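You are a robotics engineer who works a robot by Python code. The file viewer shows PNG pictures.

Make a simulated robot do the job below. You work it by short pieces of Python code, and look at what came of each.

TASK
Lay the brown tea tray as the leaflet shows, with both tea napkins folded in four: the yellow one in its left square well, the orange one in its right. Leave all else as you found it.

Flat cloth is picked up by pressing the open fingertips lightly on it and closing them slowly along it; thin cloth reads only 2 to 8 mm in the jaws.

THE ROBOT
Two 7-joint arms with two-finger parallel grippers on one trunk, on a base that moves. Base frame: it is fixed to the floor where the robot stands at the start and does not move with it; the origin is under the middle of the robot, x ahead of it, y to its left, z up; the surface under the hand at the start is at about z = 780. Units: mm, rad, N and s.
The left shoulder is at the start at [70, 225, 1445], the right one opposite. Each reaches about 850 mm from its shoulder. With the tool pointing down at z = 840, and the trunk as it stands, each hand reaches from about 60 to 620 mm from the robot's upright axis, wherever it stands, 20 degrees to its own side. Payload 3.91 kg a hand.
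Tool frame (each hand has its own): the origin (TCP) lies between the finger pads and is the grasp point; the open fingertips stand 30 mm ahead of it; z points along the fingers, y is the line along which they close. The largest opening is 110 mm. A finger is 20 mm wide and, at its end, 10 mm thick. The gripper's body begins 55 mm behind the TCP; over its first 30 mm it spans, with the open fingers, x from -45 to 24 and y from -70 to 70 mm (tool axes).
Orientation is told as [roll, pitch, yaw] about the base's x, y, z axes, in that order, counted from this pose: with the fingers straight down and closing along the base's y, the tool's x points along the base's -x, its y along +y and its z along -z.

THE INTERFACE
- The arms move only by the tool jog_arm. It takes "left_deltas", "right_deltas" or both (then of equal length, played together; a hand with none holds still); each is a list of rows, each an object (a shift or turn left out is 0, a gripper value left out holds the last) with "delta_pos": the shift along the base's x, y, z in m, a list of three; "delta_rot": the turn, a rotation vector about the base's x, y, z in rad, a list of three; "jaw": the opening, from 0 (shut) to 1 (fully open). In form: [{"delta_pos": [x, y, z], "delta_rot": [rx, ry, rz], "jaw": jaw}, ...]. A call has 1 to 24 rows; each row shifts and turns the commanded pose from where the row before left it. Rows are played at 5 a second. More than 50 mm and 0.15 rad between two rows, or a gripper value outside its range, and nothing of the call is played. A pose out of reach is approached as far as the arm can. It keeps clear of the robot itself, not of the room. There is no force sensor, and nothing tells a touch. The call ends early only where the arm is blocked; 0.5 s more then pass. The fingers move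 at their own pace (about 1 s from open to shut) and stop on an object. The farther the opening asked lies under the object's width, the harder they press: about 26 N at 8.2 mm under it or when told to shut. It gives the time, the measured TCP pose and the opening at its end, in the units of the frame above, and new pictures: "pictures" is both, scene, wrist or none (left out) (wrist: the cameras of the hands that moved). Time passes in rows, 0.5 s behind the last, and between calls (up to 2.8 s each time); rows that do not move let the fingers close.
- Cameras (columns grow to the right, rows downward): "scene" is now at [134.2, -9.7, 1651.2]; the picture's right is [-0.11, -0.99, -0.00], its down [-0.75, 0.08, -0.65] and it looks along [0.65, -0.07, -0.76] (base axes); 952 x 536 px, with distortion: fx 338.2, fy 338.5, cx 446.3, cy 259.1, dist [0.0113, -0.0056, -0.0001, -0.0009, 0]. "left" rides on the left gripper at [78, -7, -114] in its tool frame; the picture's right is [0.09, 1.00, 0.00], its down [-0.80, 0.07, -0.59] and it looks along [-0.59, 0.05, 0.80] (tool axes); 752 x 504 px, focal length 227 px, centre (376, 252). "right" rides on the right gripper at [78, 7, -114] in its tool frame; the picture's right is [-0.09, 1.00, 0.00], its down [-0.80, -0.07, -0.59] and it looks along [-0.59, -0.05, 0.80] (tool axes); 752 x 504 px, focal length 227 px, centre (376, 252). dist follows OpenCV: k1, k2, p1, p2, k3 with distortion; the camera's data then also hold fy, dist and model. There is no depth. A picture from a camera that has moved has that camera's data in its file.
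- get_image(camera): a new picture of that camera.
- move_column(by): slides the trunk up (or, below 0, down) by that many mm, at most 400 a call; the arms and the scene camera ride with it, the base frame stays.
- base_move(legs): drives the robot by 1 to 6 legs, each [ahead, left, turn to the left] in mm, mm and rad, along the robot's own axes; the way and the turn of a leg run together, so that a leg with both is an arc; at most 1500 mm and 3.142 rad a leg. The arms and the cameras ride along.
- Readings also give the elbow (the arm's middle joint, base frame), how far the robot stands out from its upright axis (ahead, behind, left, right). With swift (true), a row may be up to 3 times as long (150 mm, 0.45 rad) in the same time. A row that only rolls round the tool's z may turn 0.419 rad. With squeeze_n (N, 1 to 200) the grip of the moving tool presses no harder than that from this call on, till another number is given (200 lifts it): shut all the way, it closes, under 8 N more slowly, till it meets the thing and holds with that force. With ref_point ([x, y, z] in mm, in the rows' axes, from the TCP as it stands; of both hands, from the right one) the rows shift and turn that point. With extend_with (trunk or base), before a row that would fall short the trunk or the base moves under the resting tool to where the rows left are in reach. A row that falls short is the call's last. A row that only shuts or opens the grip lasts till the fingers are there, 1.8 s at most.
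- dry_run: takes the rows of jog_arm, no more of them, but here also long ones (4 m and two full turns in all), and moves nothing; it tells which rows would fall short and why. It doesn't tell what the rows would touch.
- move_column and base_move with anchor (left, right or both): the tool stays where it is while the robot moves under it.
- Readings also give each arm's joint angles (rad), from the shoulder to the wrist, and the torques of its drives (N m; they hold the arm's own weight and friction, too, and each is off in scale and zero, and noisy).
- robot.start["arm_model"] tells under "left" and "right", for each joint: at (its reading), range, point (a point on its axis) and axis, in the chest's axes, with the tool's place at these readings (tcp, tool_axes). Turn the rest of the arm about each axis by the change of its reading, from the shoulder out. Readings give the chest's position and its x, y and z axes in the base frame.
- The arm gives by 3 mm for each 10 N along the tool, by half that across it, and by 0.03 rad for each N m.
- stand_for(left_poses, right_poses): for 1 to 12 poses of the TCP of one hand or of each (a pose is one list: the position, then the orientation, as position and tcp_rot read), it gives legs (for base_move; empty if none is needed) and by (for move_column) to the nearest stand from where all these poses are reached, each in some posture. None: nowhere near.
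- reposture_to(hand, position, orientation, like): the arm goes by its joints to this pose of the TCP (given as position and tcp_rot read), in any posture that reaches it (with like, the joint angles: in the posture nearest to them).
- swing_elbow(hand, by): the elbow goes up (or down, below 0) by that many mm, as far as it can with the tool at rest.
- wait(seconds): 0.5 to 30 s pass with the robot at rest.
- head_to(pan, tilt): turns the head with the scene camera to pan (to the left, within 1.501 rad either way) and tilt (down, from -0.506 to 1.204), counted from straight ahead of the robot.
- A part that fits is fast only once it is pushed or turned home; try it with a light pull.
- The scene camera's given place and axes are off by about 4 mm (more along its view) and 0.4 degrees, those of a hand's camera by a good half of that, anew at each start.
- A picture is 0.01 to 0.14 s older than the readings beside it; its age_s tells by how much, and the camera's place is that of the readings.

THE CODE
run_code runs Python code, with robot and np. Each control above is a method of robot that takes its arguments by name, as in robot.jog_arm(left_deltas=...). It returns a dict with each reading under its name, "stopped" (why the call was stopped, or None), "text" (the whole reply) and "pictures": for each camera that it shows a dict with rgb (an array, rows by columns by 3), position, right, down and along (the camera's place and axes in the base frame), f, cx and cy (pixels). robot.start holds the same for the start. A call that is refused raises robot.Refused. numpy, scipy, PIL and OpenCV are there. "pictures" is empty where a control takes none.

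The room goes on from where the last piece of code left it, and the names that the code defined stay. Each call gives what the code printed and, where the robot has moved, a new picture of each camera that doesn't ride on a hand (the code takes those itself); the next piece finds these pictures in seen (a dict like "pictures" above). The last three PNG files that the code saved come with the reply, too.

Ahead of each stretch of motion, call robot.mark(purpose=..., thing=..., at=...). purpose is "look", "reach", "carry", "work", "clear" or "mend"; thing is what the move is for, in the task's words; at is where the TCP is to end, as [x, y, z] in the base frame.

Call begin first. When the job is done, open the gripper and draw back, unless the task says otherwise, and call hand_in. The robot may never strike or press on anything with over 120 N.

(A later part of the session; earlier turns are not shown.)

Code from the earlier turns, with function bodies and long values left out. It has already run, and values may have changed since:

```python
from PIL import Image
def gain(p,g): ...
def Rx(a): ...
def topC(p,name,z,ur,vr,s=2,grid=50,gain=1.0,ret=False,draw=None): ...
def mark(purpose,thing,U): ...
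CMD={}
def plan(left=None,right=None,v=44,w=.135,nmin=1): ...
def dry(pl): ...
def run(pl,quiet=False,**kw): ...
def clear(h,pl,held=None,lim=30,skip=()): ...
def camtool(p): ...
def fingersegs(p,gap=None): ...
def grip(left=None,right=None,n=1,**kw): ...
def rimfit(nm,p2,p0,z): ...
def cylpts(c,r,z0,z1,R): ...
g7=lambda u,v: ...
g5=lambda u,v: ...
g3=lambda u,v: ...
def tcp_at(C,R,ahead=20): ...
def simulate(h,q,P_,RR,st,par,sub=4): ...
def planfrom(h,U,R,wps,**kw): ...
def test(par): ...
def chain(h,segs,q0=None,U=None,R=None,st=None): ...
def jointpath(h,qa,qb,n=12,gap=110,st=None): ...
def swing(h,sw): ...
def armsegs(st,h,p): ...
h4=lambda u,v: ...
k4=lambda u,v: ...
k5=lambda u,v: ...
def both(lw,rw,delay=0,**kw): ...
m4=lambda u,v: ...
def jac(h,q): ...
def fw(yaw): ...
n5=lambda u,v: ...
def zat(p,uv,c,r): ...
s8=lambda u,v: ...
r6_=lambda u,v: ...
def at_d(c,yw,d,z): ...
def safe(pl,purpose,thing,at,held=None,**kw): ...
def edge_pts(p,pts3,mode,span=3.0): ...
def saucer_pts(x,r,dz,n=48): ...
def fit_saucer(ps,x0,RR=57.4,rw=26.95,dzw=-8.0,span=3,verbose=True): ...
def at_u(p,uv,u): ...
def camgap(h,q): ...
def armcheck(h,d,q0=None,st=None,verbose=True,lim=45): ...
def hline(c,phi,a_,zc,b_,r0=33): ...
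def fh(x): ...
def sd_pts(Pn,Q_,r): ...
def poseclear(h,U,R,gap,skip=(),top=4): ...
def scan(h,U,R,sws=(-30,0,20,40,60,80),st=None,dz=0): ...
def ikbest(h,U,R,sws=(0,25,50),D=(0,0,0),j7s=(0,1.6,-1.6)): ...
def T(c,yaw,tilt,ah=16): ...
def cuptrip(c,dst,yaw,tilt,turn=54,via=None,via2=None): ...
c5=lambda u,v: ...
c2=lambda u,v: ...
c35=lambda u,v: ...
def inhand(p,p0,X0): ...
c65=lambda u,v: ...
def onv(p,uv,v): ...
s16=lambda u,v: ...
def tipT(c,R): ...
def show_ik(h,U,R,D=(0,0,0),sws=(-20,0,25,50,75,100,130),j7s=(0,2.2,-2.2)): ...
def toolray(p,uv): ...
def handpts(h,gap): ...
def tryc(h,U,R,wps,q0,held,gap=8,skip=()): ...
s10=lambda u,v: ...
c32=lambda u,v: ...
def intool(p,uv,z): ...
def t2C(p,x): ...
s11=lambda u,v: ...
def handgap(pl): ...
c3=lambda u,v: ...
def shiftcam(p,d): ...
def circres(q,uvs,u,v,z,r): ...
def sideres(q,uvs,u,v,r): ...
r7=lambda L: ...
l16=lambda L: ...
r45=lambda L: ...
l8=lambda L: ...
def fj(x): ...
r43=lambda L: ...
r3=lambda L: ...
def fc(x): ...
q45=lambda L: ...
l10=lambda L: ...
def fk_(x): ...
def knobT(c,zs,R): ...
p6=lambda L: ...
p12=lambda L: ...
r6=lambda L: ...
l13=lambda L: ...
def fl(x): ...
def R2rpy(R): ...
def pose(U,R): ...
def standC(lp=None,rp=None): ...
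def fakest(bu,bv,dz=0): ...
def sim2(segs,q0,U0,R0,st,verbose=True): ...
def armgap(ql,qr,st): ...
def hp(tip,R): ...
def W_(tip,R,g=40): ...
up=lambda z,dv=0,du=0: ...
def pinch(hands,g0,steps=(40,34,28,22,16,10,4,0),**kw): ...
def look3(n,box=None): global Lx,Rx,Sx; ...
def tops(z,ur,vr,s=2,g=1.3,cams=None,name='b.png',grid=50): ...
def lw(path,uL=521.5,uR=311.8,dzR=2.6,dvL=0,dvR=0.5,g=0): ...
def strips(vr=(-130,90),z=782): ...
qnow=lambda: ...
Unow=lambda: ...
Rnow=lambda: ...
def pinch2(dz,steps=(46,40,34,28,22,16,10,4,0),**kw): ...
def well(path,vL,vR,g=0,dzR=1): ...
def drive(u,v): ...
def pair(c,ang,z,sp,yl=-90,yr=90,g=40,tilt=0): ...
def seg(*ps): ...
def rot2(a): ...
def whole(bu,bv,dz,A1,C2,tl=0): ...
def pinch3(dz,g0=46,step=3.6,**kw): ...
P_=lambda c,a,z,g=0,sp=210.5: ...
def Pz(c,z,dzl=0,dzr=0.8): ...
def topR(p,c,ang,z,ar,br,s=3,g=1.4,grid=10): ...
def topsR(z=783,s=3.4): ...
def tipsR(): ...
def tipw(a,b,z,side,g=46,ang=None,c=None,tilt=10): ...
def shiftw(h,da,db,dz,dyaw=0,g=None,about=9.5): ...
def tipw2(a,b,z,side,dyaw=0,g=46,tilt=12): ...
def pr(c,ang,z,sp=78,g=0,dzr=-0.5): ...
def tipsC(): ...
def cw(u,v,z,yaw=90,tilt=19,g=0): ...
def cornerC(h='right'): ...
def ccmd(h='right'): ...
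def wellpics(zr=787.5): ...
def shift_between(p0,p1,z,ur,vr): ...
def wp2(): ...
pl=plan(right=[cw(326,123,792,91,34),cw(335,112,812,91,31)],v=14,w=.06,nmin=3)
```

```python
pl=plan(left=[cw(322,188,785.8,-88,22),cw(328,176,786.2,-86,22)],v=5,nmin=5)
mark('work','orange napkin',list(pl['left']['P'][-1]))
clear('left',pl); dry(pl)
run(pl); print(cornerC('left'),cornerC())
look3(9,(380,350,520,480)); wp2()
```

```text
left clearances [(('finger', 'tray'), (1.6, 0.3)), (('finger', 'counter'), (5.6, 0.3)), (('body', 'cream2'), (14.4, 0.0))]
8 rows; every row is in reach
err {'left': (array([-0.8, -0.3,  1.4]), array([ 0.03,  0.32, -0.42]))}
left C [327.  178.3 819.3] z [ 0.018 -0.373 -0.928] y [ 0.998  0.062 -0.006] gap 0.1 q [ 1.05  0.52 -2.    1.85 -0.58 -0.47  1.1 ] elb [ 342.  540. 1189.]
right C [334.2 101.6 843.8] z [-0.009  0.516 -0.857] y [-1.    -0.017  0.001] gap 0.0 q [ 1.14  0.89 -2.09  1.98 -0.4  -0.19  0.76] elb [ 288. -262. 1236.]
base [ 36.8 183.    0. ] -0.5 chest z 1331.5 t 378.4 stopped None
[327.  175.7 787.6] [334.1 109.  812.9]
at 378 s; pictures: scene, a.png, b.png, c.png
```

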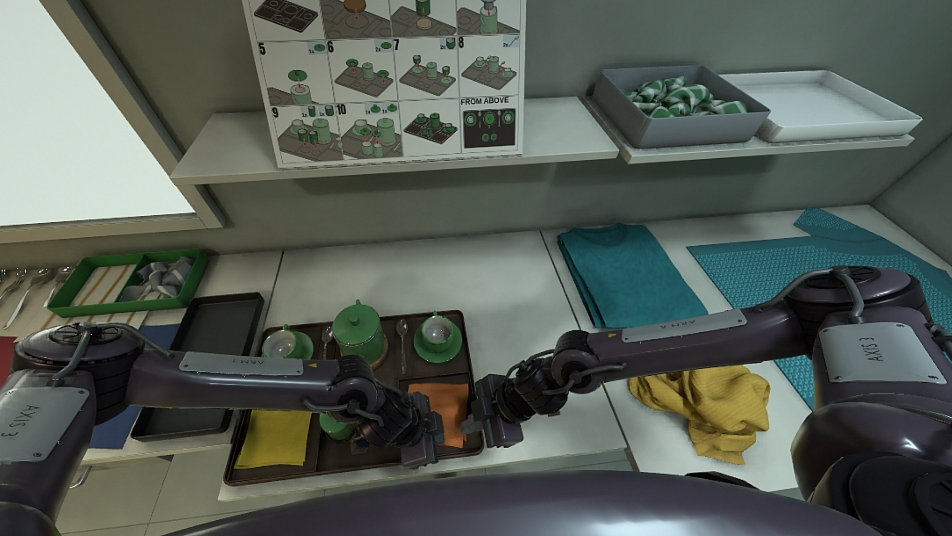

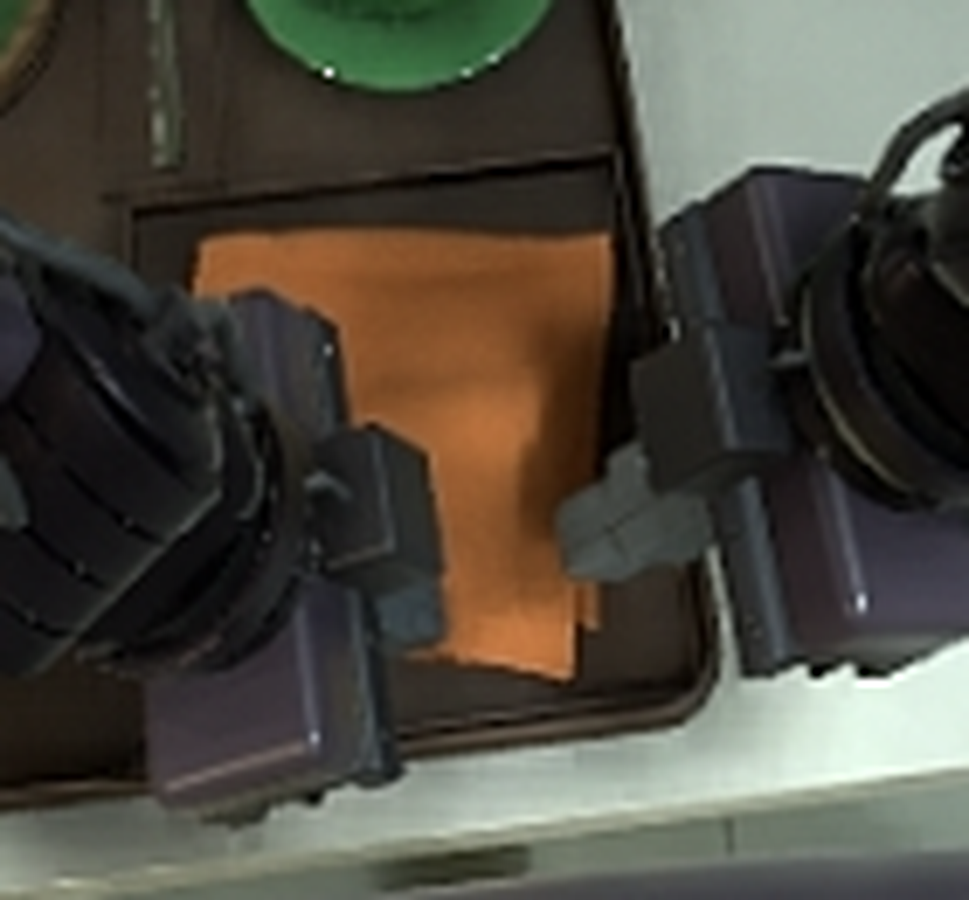

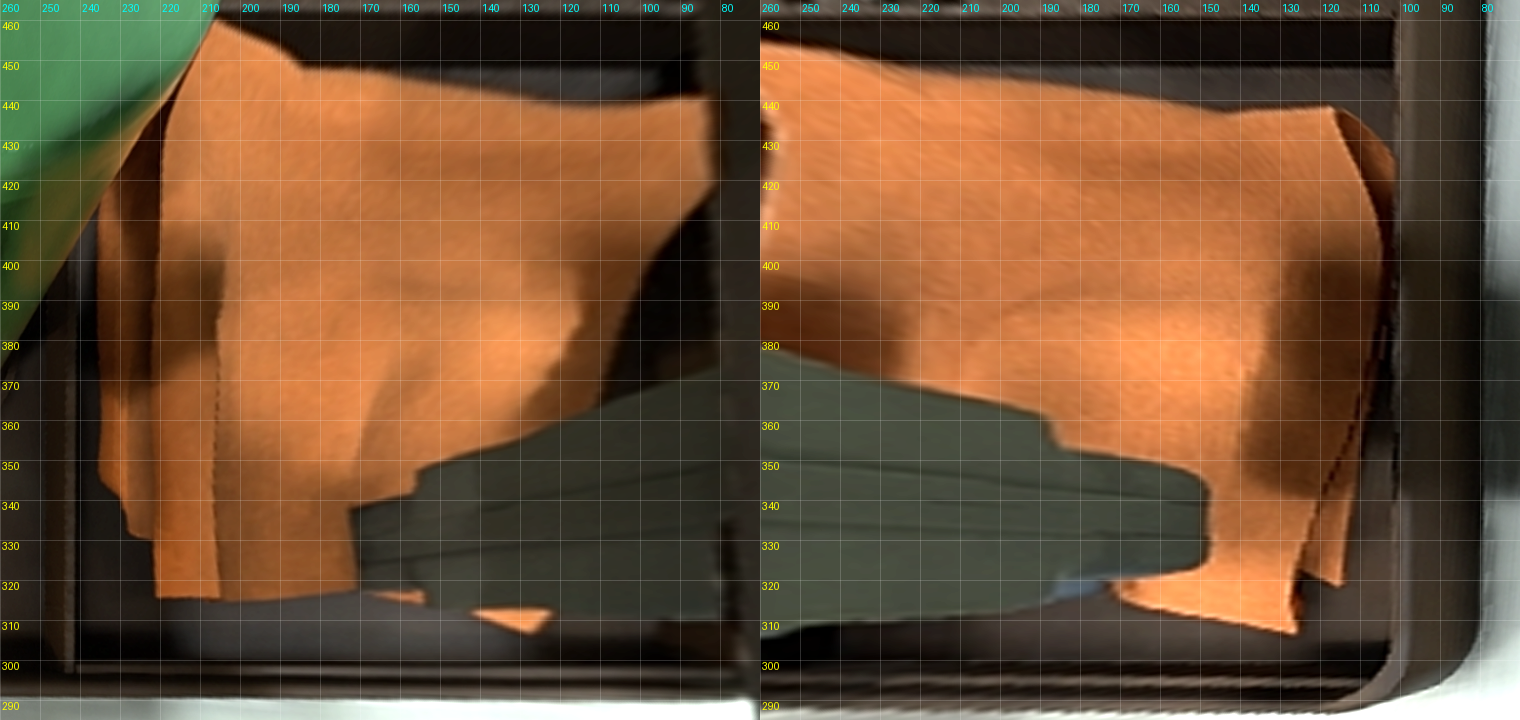

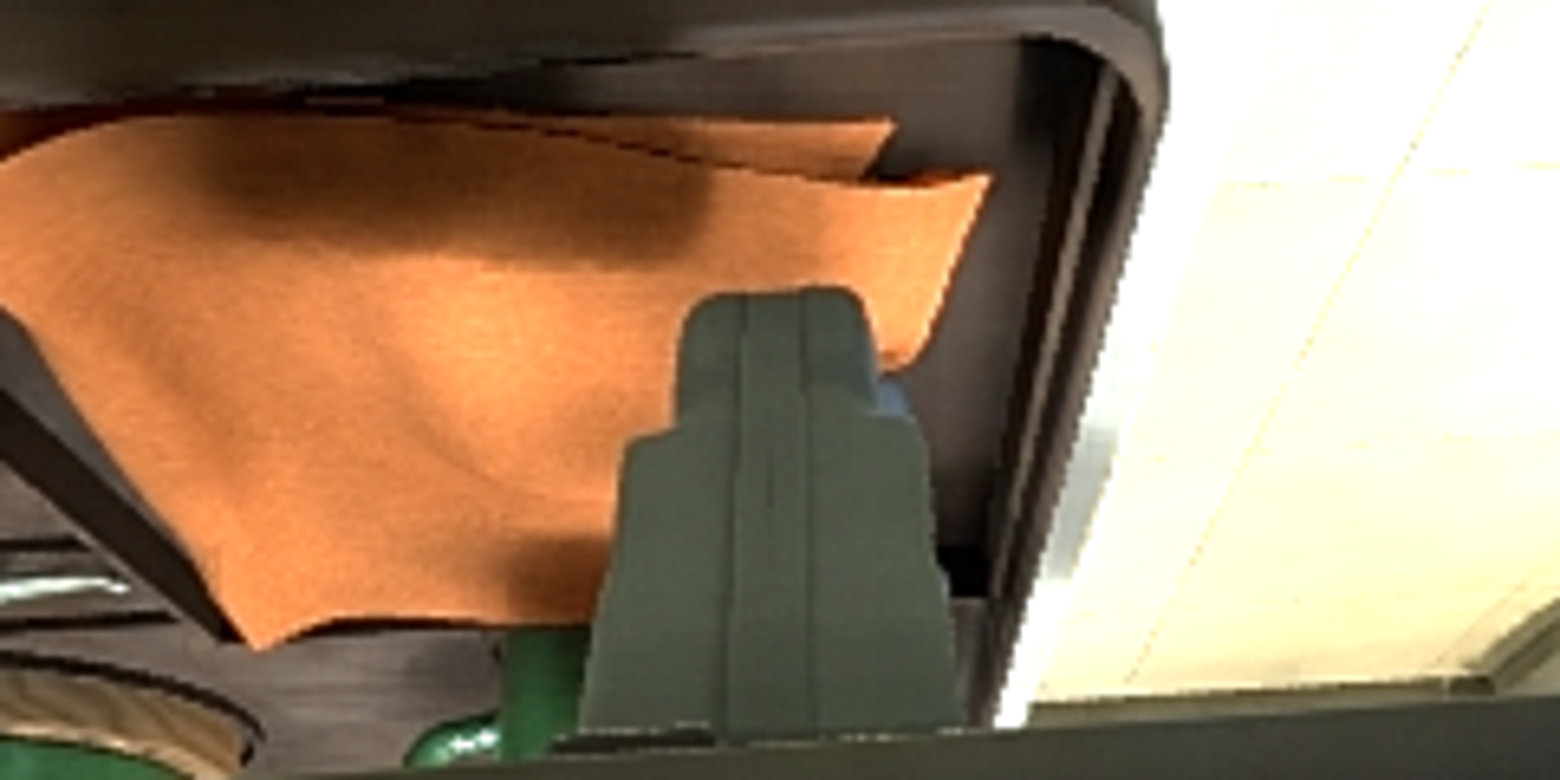

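```python
pl0=plan(left=[cw(328,176,800,-86,22)],v=8,nmin=2)
plL=[cw(328,177,803,-86,22,0),cw(324,185,860,-87,18,10),cw(315,240,950,-88,15,55),cw(305,380,1005,-88,14,95),cw(300,510,1020,-88,14,110)]
plR=[cw(332,106,840,91,30,5),cw(318,70,930,90,24,60),cw(300,15,1020,90,18,110)]
pl=plan(left=plL,right=plR,v=40,w=.1,nmin=8)
print(len(pl['left']['rows']),handgap(pl)); print(pl['left']['P'].round(0)[:5])
for h in pl: clear(h,pl); armcheck(h,pl[h])
dry(pl)
```

```text
14 [38, 38, 38, 49, 72, 100, 134, 171, 211, 252, 296, 342, 388, 422, 436]
[[328. 179. 818.]
 [328. 179. 829.]
 [327. 181. 856.]
 [324. 186. 895.]
 [321. 199. 931.]]
left clearances [(('finger', 'tray'), (2.3, 0.0)), (('finger', 'counter'), (6.3, 0.0))]
left maxerr 11.1 margins [0.   0.92 0.57 0.   0.   1.52 1.45] maxstep 0.82 swivel [89, 89, 89, 90, 92, 94, 95, 97, 98, 85, 87, 89, 92, 92, 92] end [-1.15  1.26  1.11  2.42 -1.47  0.07  0.61] []
   camgap [74, 75, 77, 83, 88, 90, 91, 91, 91, 83, 84, 86, 89, 90, 90]
right clearances [(('finger', 'tray'), (28.0, 0.0))]
right maxerr 18.9 margins [1.36 1.25 0.47 0.   0.13 1.76 1.85] maxstep 0.87 swivel [103, 102, 102, 102, 101, 101, 101, 101, 101, 101, 100, 100, 88, 90, 91] end [ 0.99  1.32 -1.12  2.51 -1.33 -0.03  1.16] []
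   camgap [79, 79, 79, 78, 78, 79, 80, 81, 83, 85, 87, 90, 90, 90, 90]
14 rows; left hand would fall short: row 9, 10, 11, 12 (row 9: joint 4, 5 at its end (1 is at the shoulder); short by 27.0 mm and 0.0 rad; another posture of the arm reaches the last pose; with extend_with the robot looks for a place from which the rows are in reach)
right hand would fall short: row 11, 12, 13 (row 11: joint 4 at its end (1 is at the shoulder); short by 5.0 mm and 0.0 rad; the last pose is in reach with the trunk moved by 50.0 mm; with extend_with the robot looks for a place from which the rows are in reach)
at 378 s; pictures: scene
```

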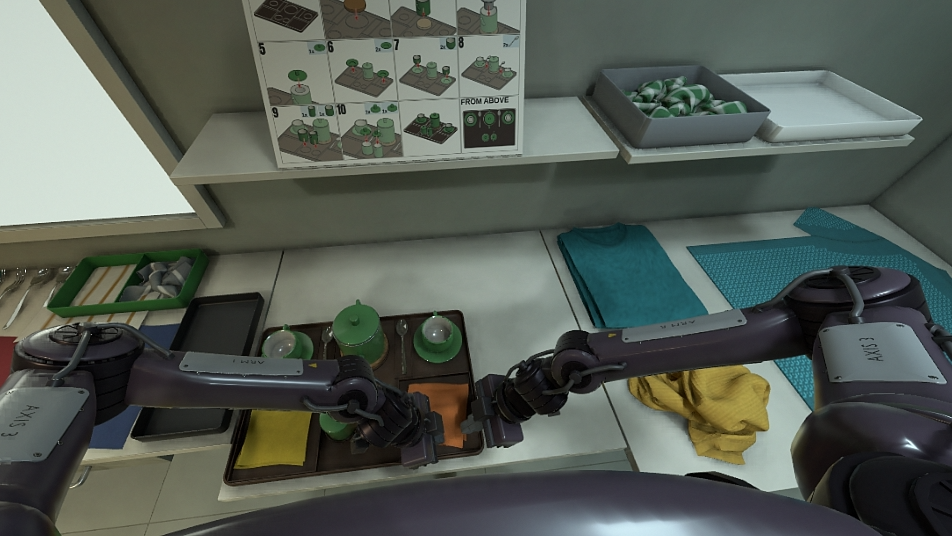

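```python
plL=[cw(328,177,803,-86,22,0),cw(330,187,865,-86,21,10),cw(340,240,935,-85,22,55),cw(355,380,958,-82,24,95),cw(360,560,960,-80,24,110)]
plR=[cw(334,106,840,91,30,5),cw(338,70,915,89,29,60),cw(345,0,960,86,28,110)]
pl=plan(left=plL,right=plR,v=40,w=.1,nmin=8)
print(len(pl['left']['rows']),handgap(pl)); print(pl['left']['P'].round(0)[:5])
for h in pl: clear(h,pl,lim=60); armcheck(h,pl[h])
dry(pl)
```

```text
15 [38, 37, 36, 49, 74, 106, 142, 180, 221, 265, 312, 360, 410, 460, 495, 510]
[[328. 179. 818.]
 [328. 179. 829.]
 [328. 182. 856.]
 [330. 188. 893.]
 [333. 203. 928.]]
left clearances [(('finger', 'tray'), (2.3, 0.0)), (('finger', 'counter'), (6.3, 0.0)), (('cam', 'cream2'), (31.3, 0.0)), (('cam', 'cream2H'), (31.9, 0.0)), (('body', 'cream2'), (32.1, 0.0)), (('wrist', 'cream2'), (42.4, 0.0)), (('cam', 'sugar2'), (43.9, 0.0)), (('wrist', 'cream2H'), (51.6, 0.0)), (('body', 'cream2H'), (56.8, 0.0)), (('finger', 'cream2'), (59.9, 0.0))]
left maxerr 0.0 margins [1.52 0.8  0.57 0.17 0.39 1.53 1.64] maxstep 0.16 swivel [89, 89, 92, 96, 99, 103, 106, 108] end [ 1.44  1.76 -1.8   2.03 -1.07  0.25  0.43] []
   camgap [74, 75, 77, 81, 84, 87, 87, 87, 87, 87, 89, 90, 93, 95, 96, 97]
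right clearances [(('finger', 'tray'), (28.0, 0.0)), (('finger', 'counter'), (32.0, 0.0))]
right maxerr 0.0 margins [1.44 1.12 0.47 0.18 0.61 1.8  2.1 ] maxstep 0.05 swivel [103, 102, 102, 102, 102, 103, 103, 103] end [ 1.53  1.44 -1.98  2.33 -0.86  0.01  0.84] []
   camgap [79, 79, 79, 79, 79, 80, 81, 82, 83, 84, 85, 86, 87, 88, 89, 89]
15 rows; every row is in reach
at 378 s; pictures: scene
```

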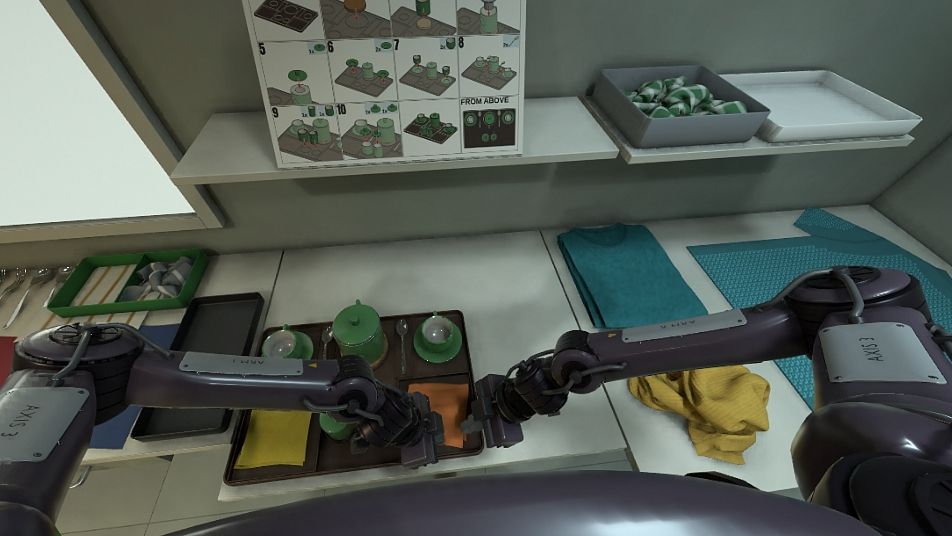

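```python
pl=plan(left=[cw(328,177,803,-86,22,0),cw(330,186,860,-86,21,8)],right=[cw(334,106,840,91,30,5),cw(335,100,855,90.5,30,12)],v=26,w=.1,nmin=4)
print(handgap(pl))
safe(pl,'clear','orange napkin',list(pl['left']['P'][-1]))
look3(10,(380,350,520,480)); wp2()
```

```text
[38, 38, 39, 46, 52]
left clearances [(('finger', 'tray'), (2.3, 0.0)), (('finger', 'counter'), (6.3, 0.0))]
left maxerr 0.0 margins [1.79 0.92 0.57 0.48 0.67 1.53 1.72] maxstep 0.07 swivel [89, 89, 89, 90, 90] end [ 1.18  0.58 -1.91  2.04 -0.79 -0.47  1.28] []
   camgap [74, 75, 77, 79, 81]
right clearances [(('finger', 'tray'), (28.0, 0.0))]
right maxerr 0.0 margins [1.73 1.29 0.47 0.42 0.96 1.81 2.18] maxstep 0.05 swivel [103, 102, 102, 102, 102] end [ 1.24  0.97 -2.07  2.09 -0.51 -0.2   0.83] []
   camgap [79, 79, 79, 79, 79]
4 rows; every row is in reach
err {'left': (array([-0.7,  0.4, -1.1]), array([-0.22,  0.25,  0.  ])), 'right': (array([ 0.8, -1.7,  0.6]), array([-0.09, -0.1 ,  0.13]))}
left C [329.2 188.4 890.6] z [ 0.021 -0.361 -0.932] y [ 0.998  0.07  -0.005] gap 8.1 q [ 1.18  0.59 -1.91  2.05 -0.79 -0.48  1.29] elb [ 347.  558. 1226.]
right C [335.9  91.4 886.6] z [-0.004  0.499 -0.867] y [-1.    -0.011 -0.002] gap 12.1 q [ 1.23  0.99 -2.06  2.12 -0.52 -0.21  0.82] elb [ 274. -280. 1262.]
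base [ 36.8 183.    0. ] -0.5 chest z 1330.7 t 379.8 stopped None
at 380 s; pictures: scene, a.png, b.png, c.png
```

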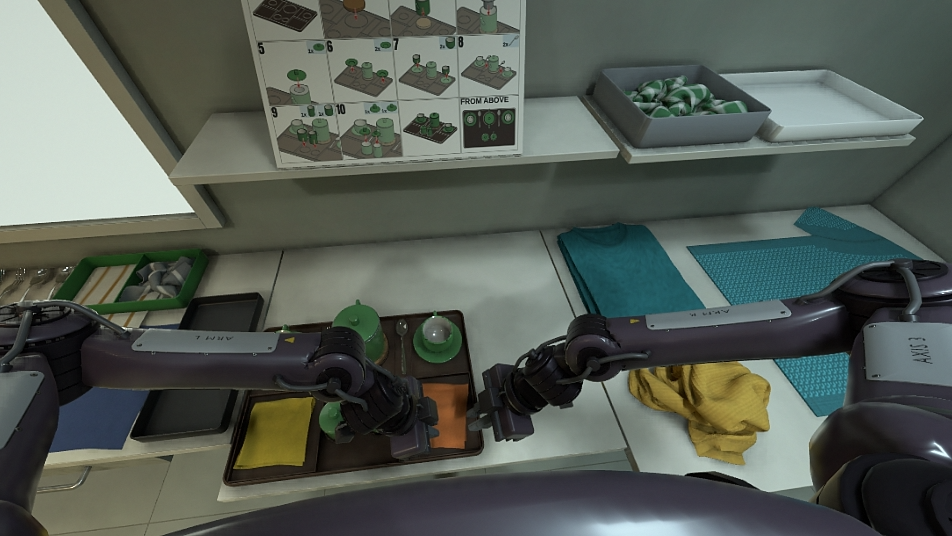

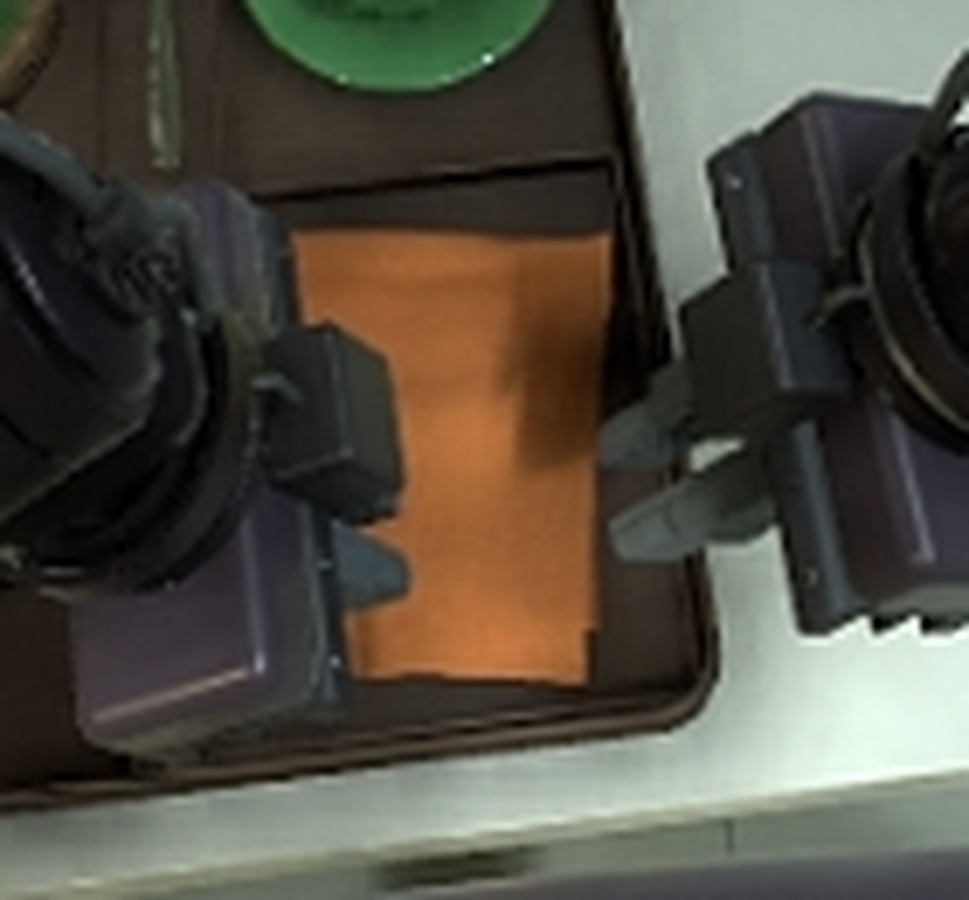

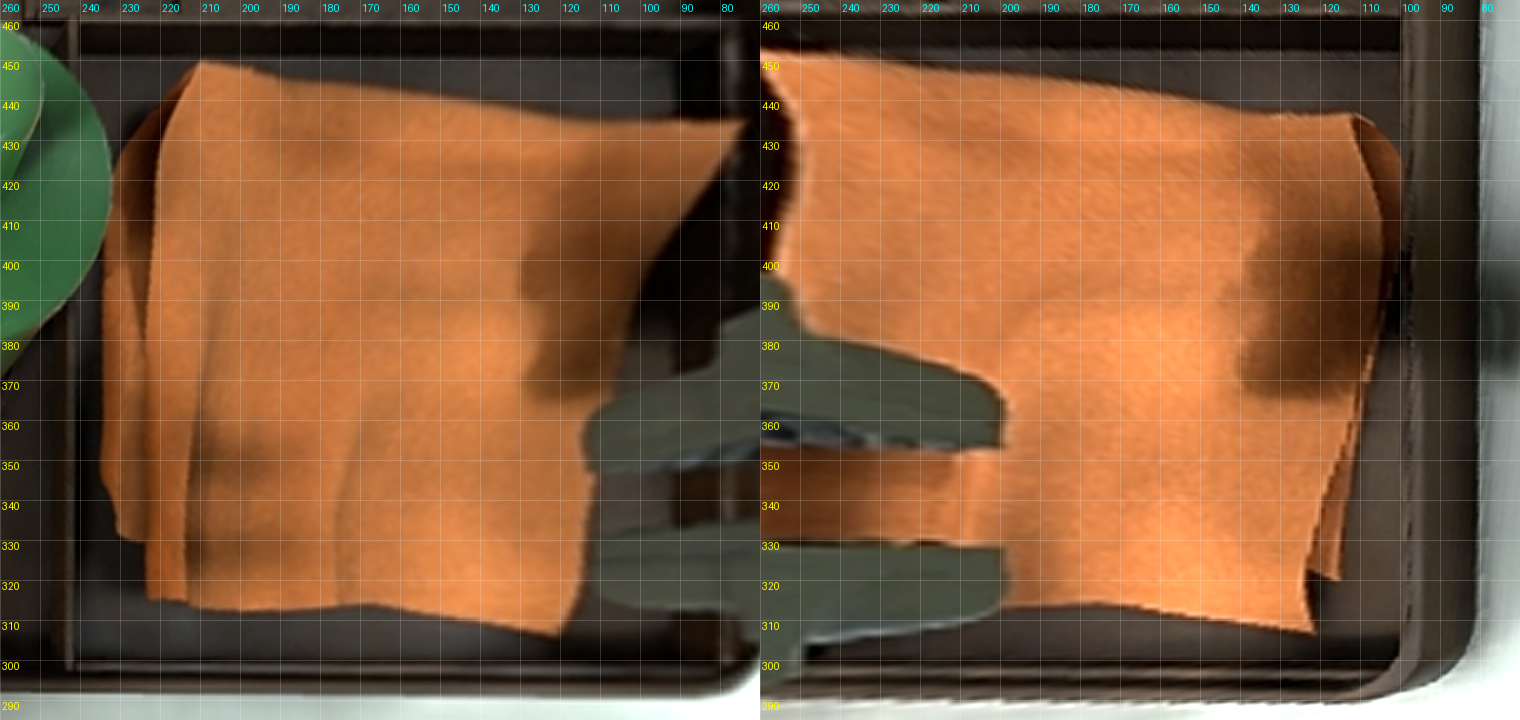

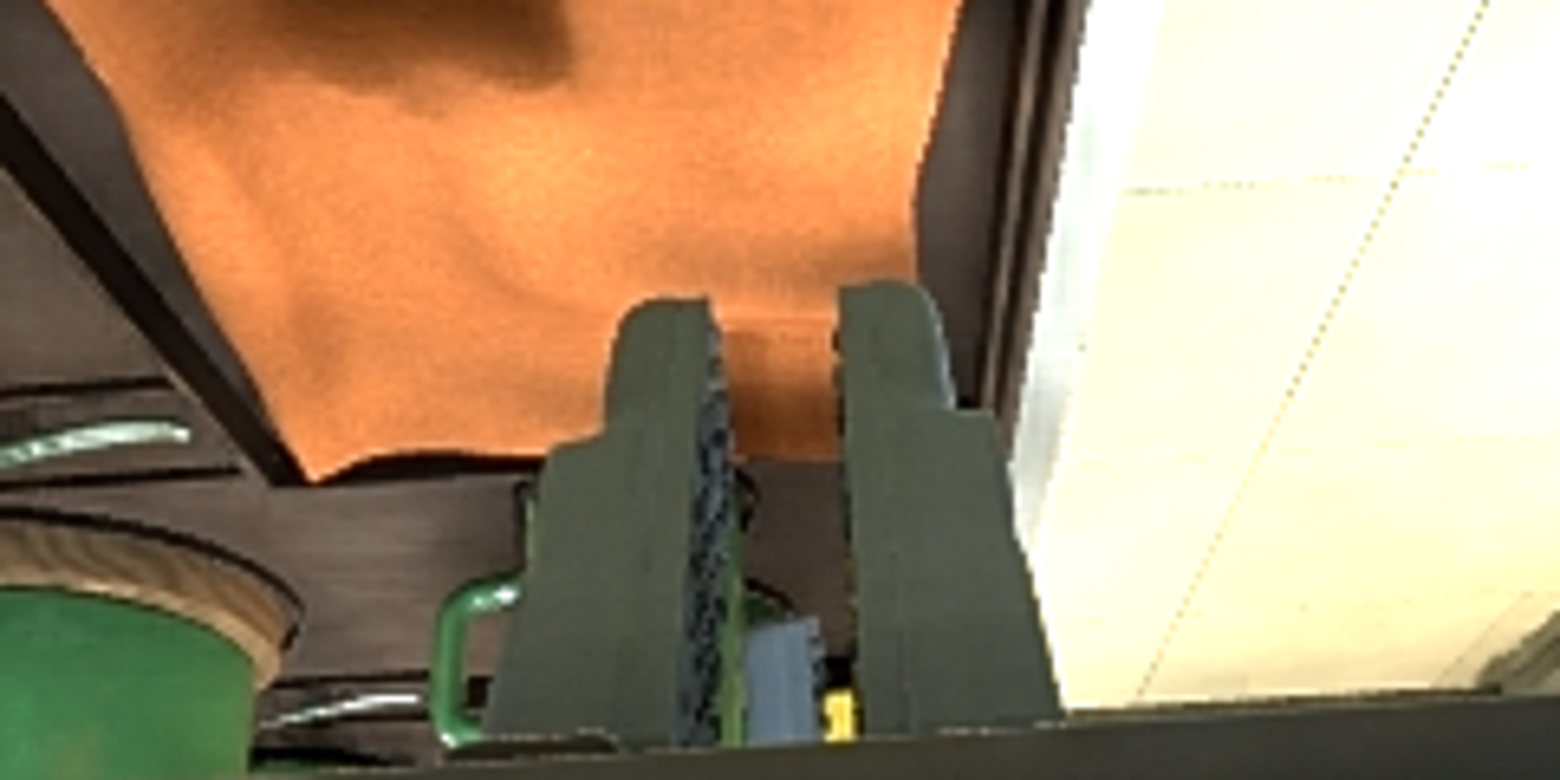

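```python
plL=[cw(340,240,935,-85,22,55),cw(355,380,958,-82,24,95),cw(360,560,960,-80,24,110)]
plR=[cw(338,70,915,89,29,60),cw(345,0,960,86,28,110)]
pl=plan(left=plL,right=plR,v=42,w=.1,nmin=8)
print(len(pl['left']['rows']),handgap(pl))
safe(pl,'clear','orange napkin',list(pl['left']['P'][-1]))
look3(11,(200,285,510,500))
topC(Sx,None,790,(260,660),(50,610),s=2.6,grid=50,gain=1.4).save('b.png')
```

```text
12 [52, 58, 77, 112, 154, 199, 246, 296, 348, 402, 456, 494, 510]
left clearances []
left maxerr 0.0 margins [1.52 0.79 0.65 0.16 0.39 1.53 1.64] maxstep 0.18 swivel [90, 91, 92, 94, 96, 98, 100, 102, 104, 106, 107, 108, 109] end [ 1.44  1.77 -1.79  2.03 -1.07  0.25  0.43] []
   camgap [80, 82, 84, 87, 87, 87, 87, 88, 90, 92, 95, 96, 97]
right clearances []
right maxerr 0.0 margins [1.46 1.11 0.51 0.17 0.61 1.8  2.1 ] maxstep 0.05 swivel [101, 101, 101, 101, 102, 102, 102, 102, 102, 102, 103, 103, 103] end [ 1.51  1.45 -1.97  2.34 -0.86  0.    0.84] []
   camgap [79, 79, 79, 80, 81, 82, 83, 84, 86, 87, 88, 89, 89]
12 rows; every row is in reach
err {'left': (array([ 1.7, -0.2, -0.6]), array([ 0.24,  0.25, -0.26])), 'right': (array([-0.4, -2.4,  1. ]), array([ 0.19, -0.01,  0.28]))}
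left C [361.  563.4 990.9] z [ 0.065 -0.397 -0.916] y [ 0.986  0.169 -0.004] gap 109.1 q [ 1.4   1.77 -1.75  2.04 -1.07  0.26  0.43] elb [  72.  708. 1333.]
right C [344.2  -8.2 992.2] z [ 0.031  0.471 -0.881] y [-0.998  0.065 -0.   ] gap 107.8 q [ 1.48  1.48 -1.92  2.35 -0.88  0.01  0.83] elb [ 154. -338. 1320.]
base [ 36.8 183.    0. ] -0.5 chest z 1329.1 t 383.3 stopped None
at 383 s; pictures: scene, c.png, a.png, b.png
```

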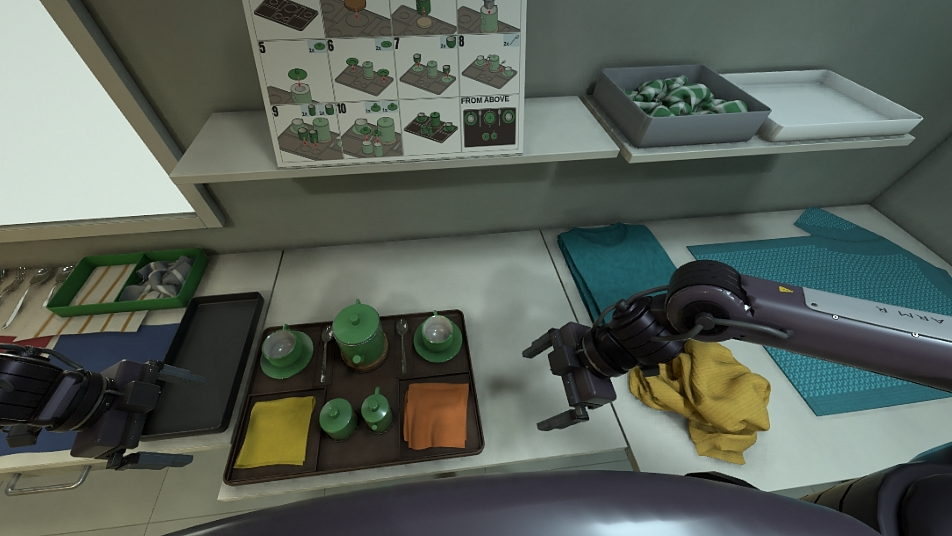

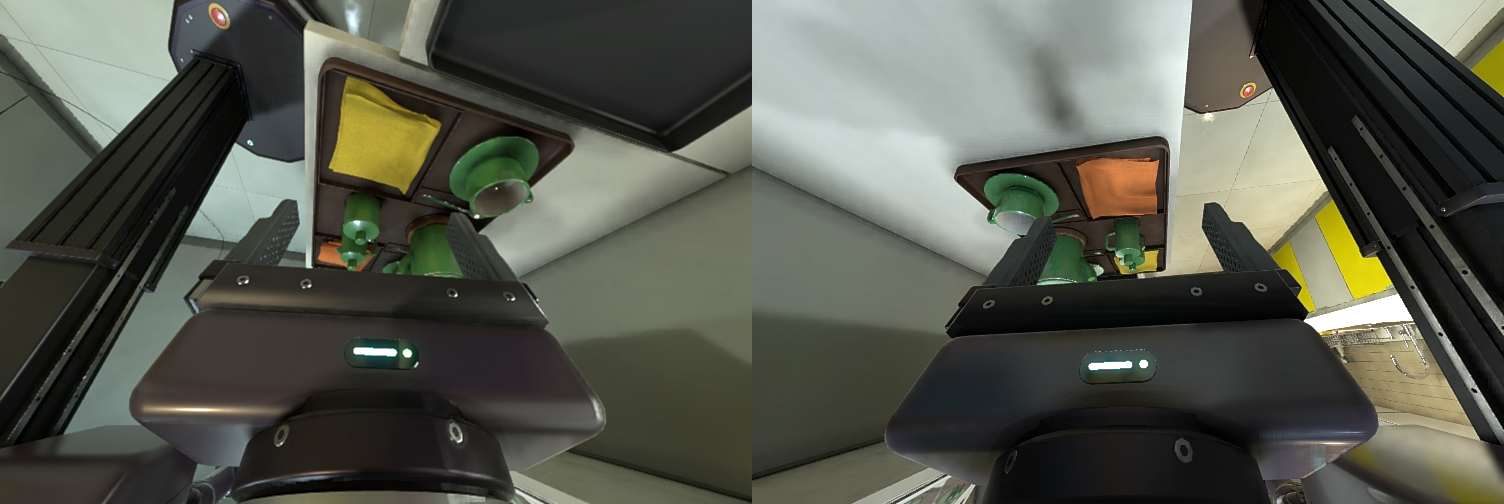

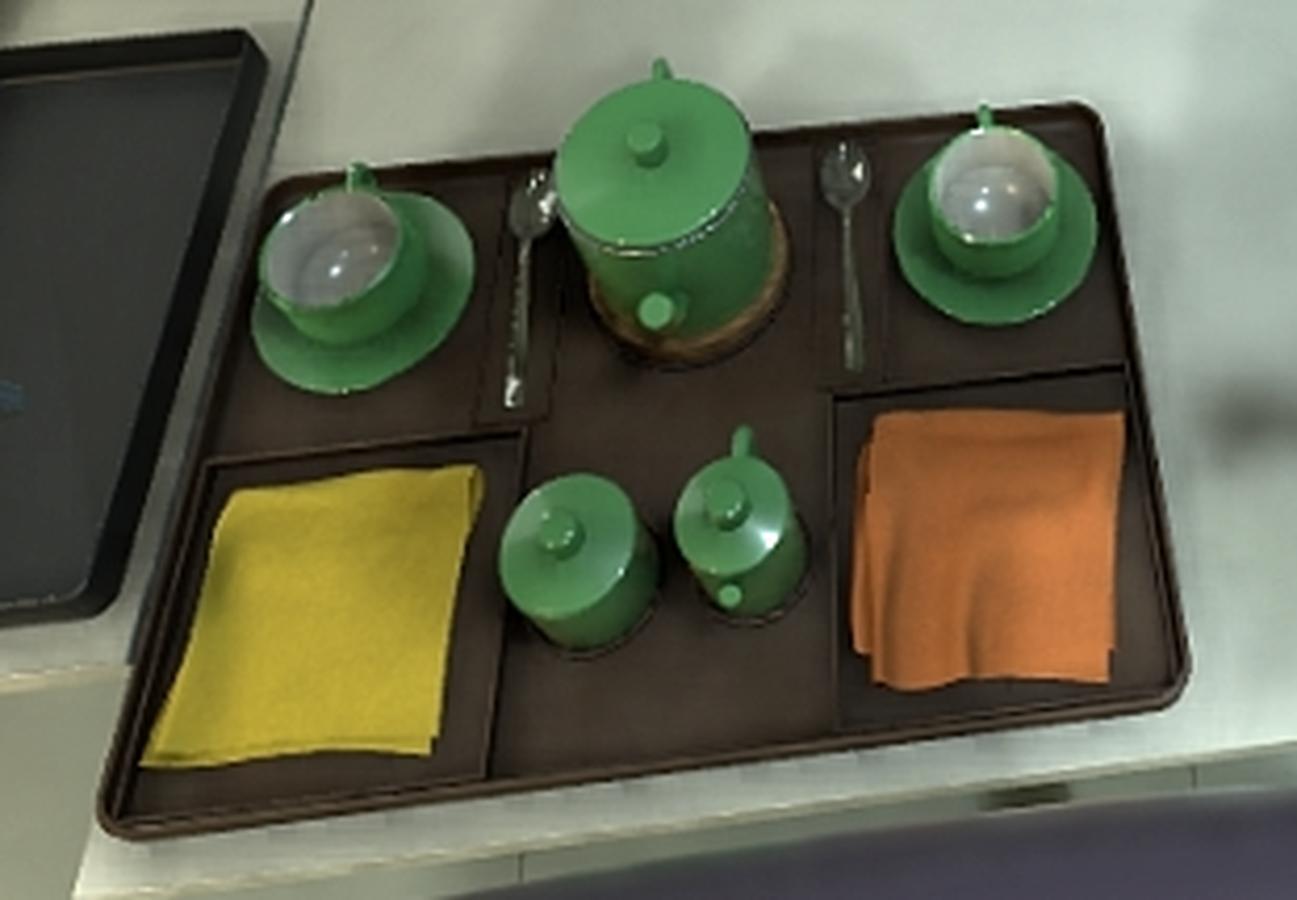

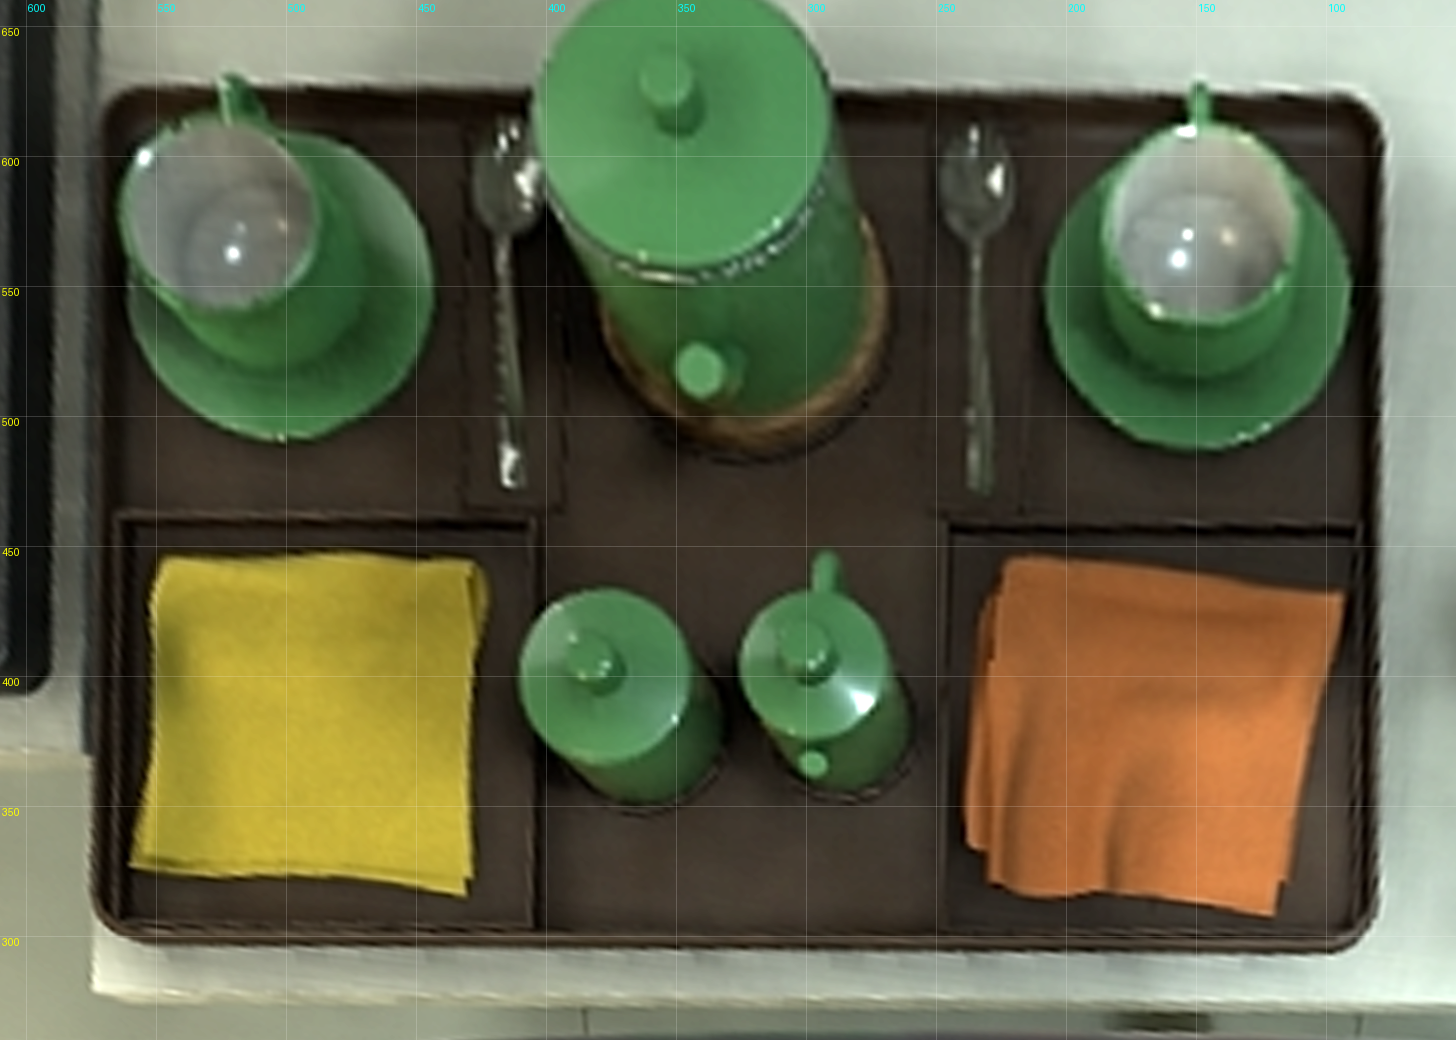

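```python
Image.fromarray(gain(Sx,1.3)['rgb']).crop((245,0,535,172)).resize((1595,946),Image.LANCZOS).save('a.png')
s0=robot.start['pictures']['scene']['rgb']
I=Image.new('RGB',(952,1072)); I.paste(Image.fromarray(s0),(0,0)); I.paste(Image.fromarray(Sx['rgb'].astype(np.uint8)),(0,536)); I.save('b.png')
I=Image.new('RGB',(1560,780))
I.paste(Image.fromarray(gain(Lx,1.6)['rgb']).crop((315,65,455,205)).resize((780,780),Image.BICUBIC),(0,0))
I.paste(Image.fromarray(gain(Rx,1.6)['rgb']).crop((310,130,425,245)).resize((780,780),Image.BICUBIC),(780,0)); I.save('c.png')
```

```text
at 383 s; pictures: a.png, b.png, c.png
```

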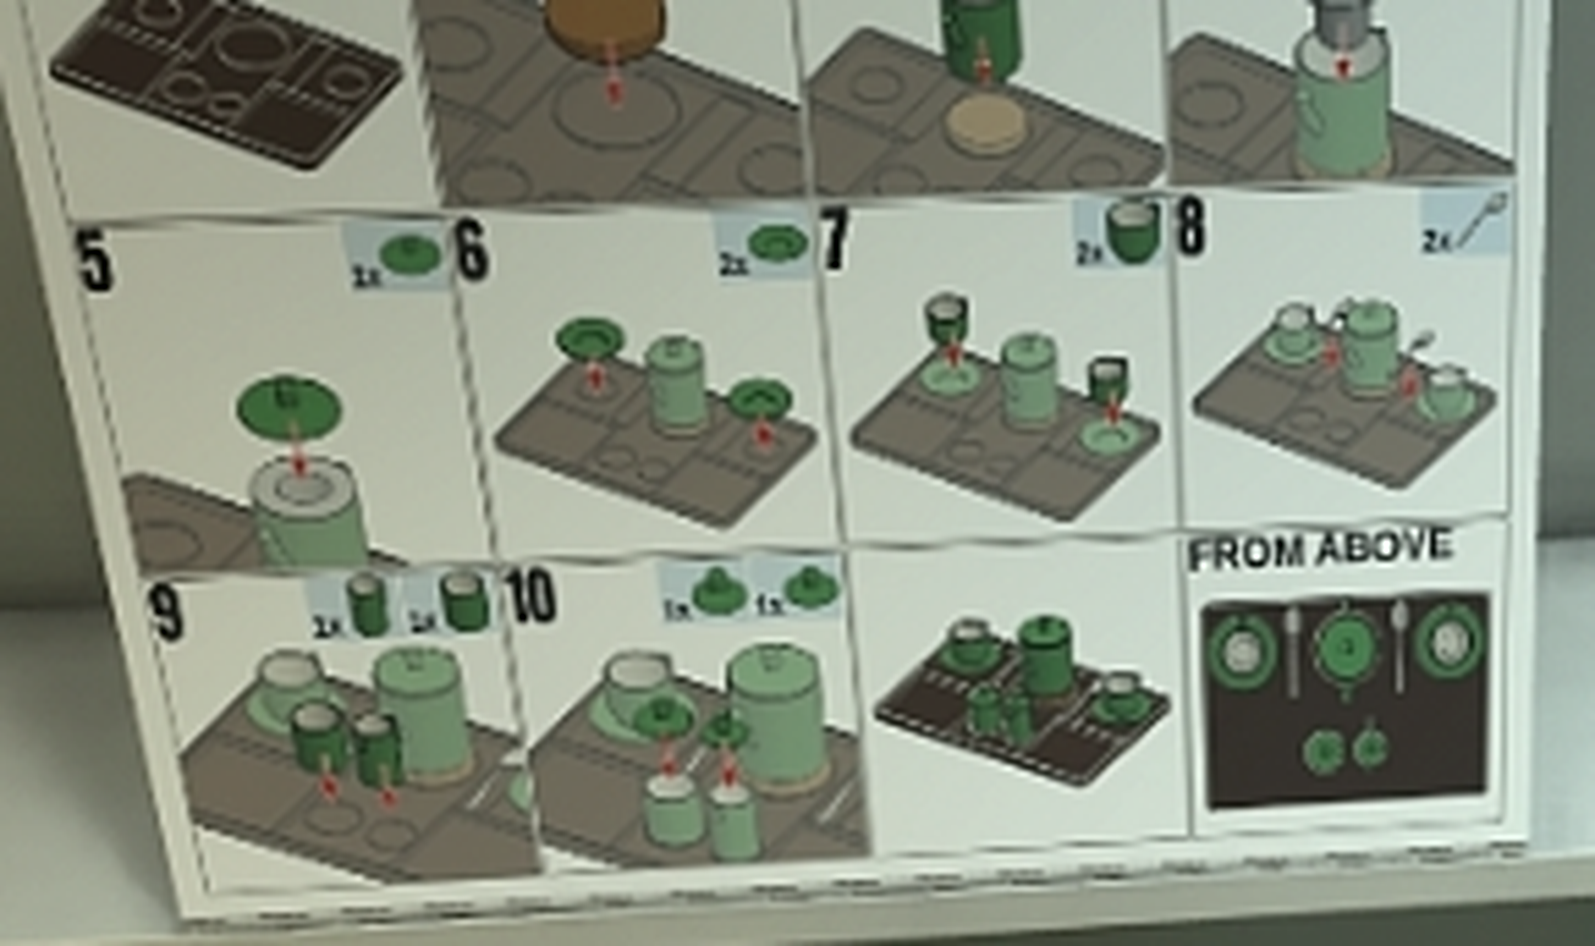

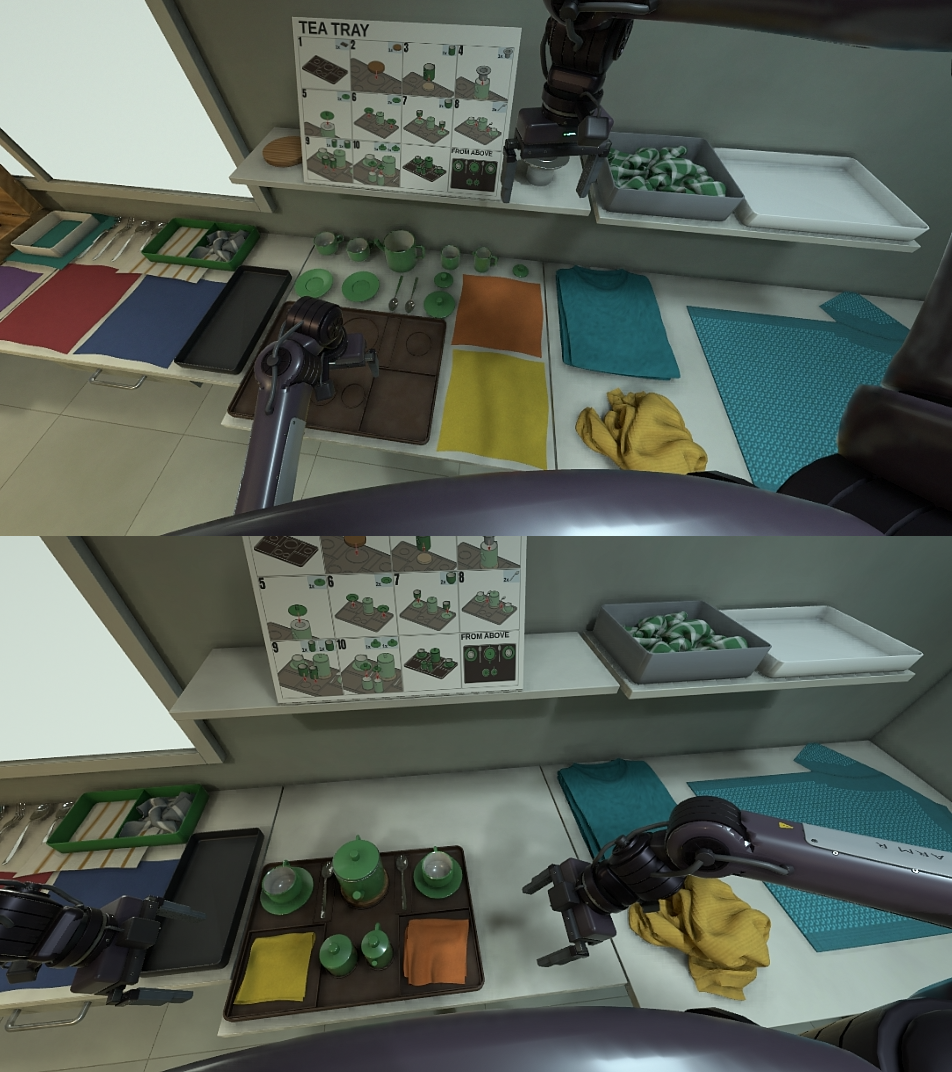

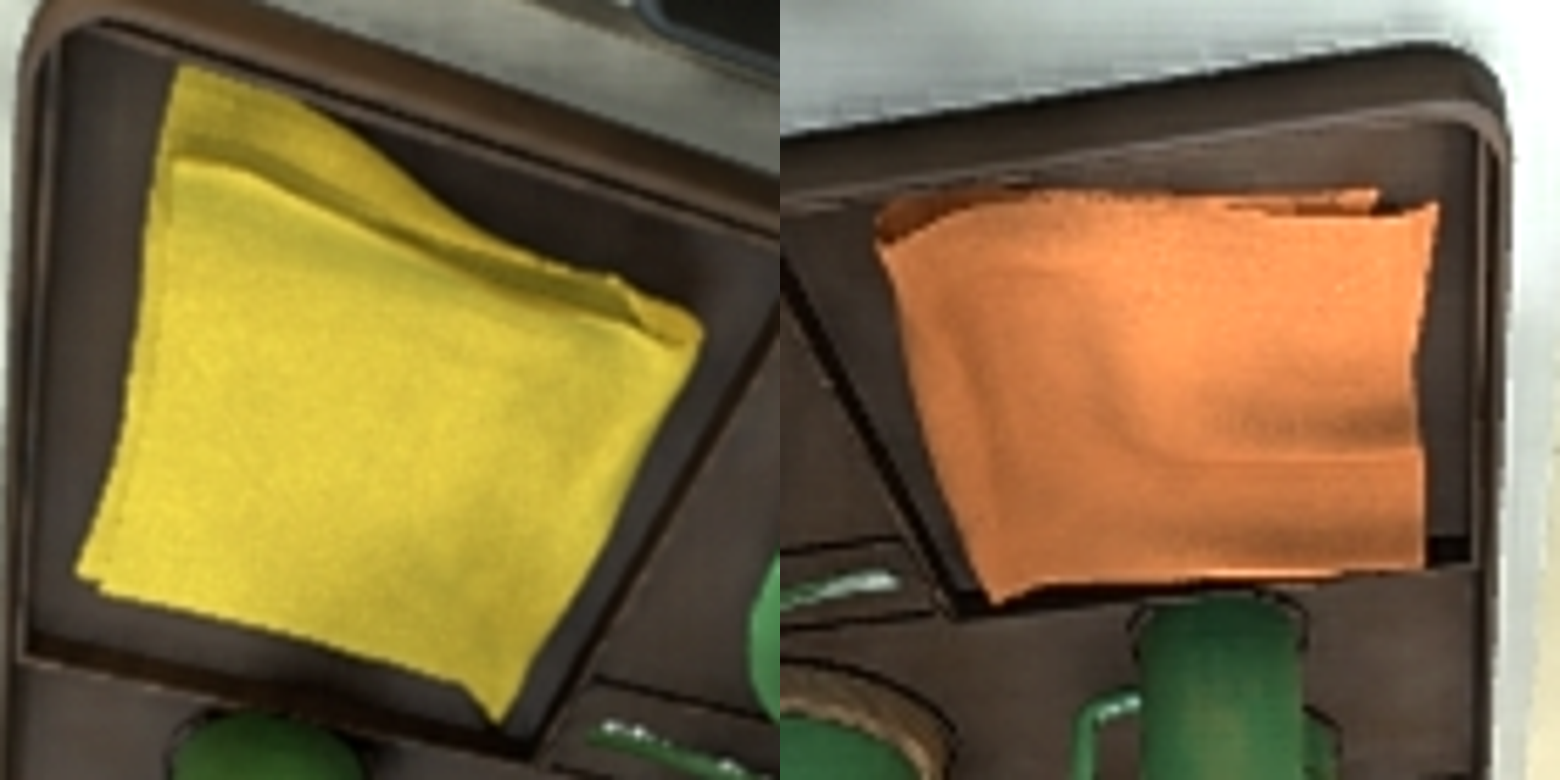

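Request:
hand_in()

```text
Handed in.
```

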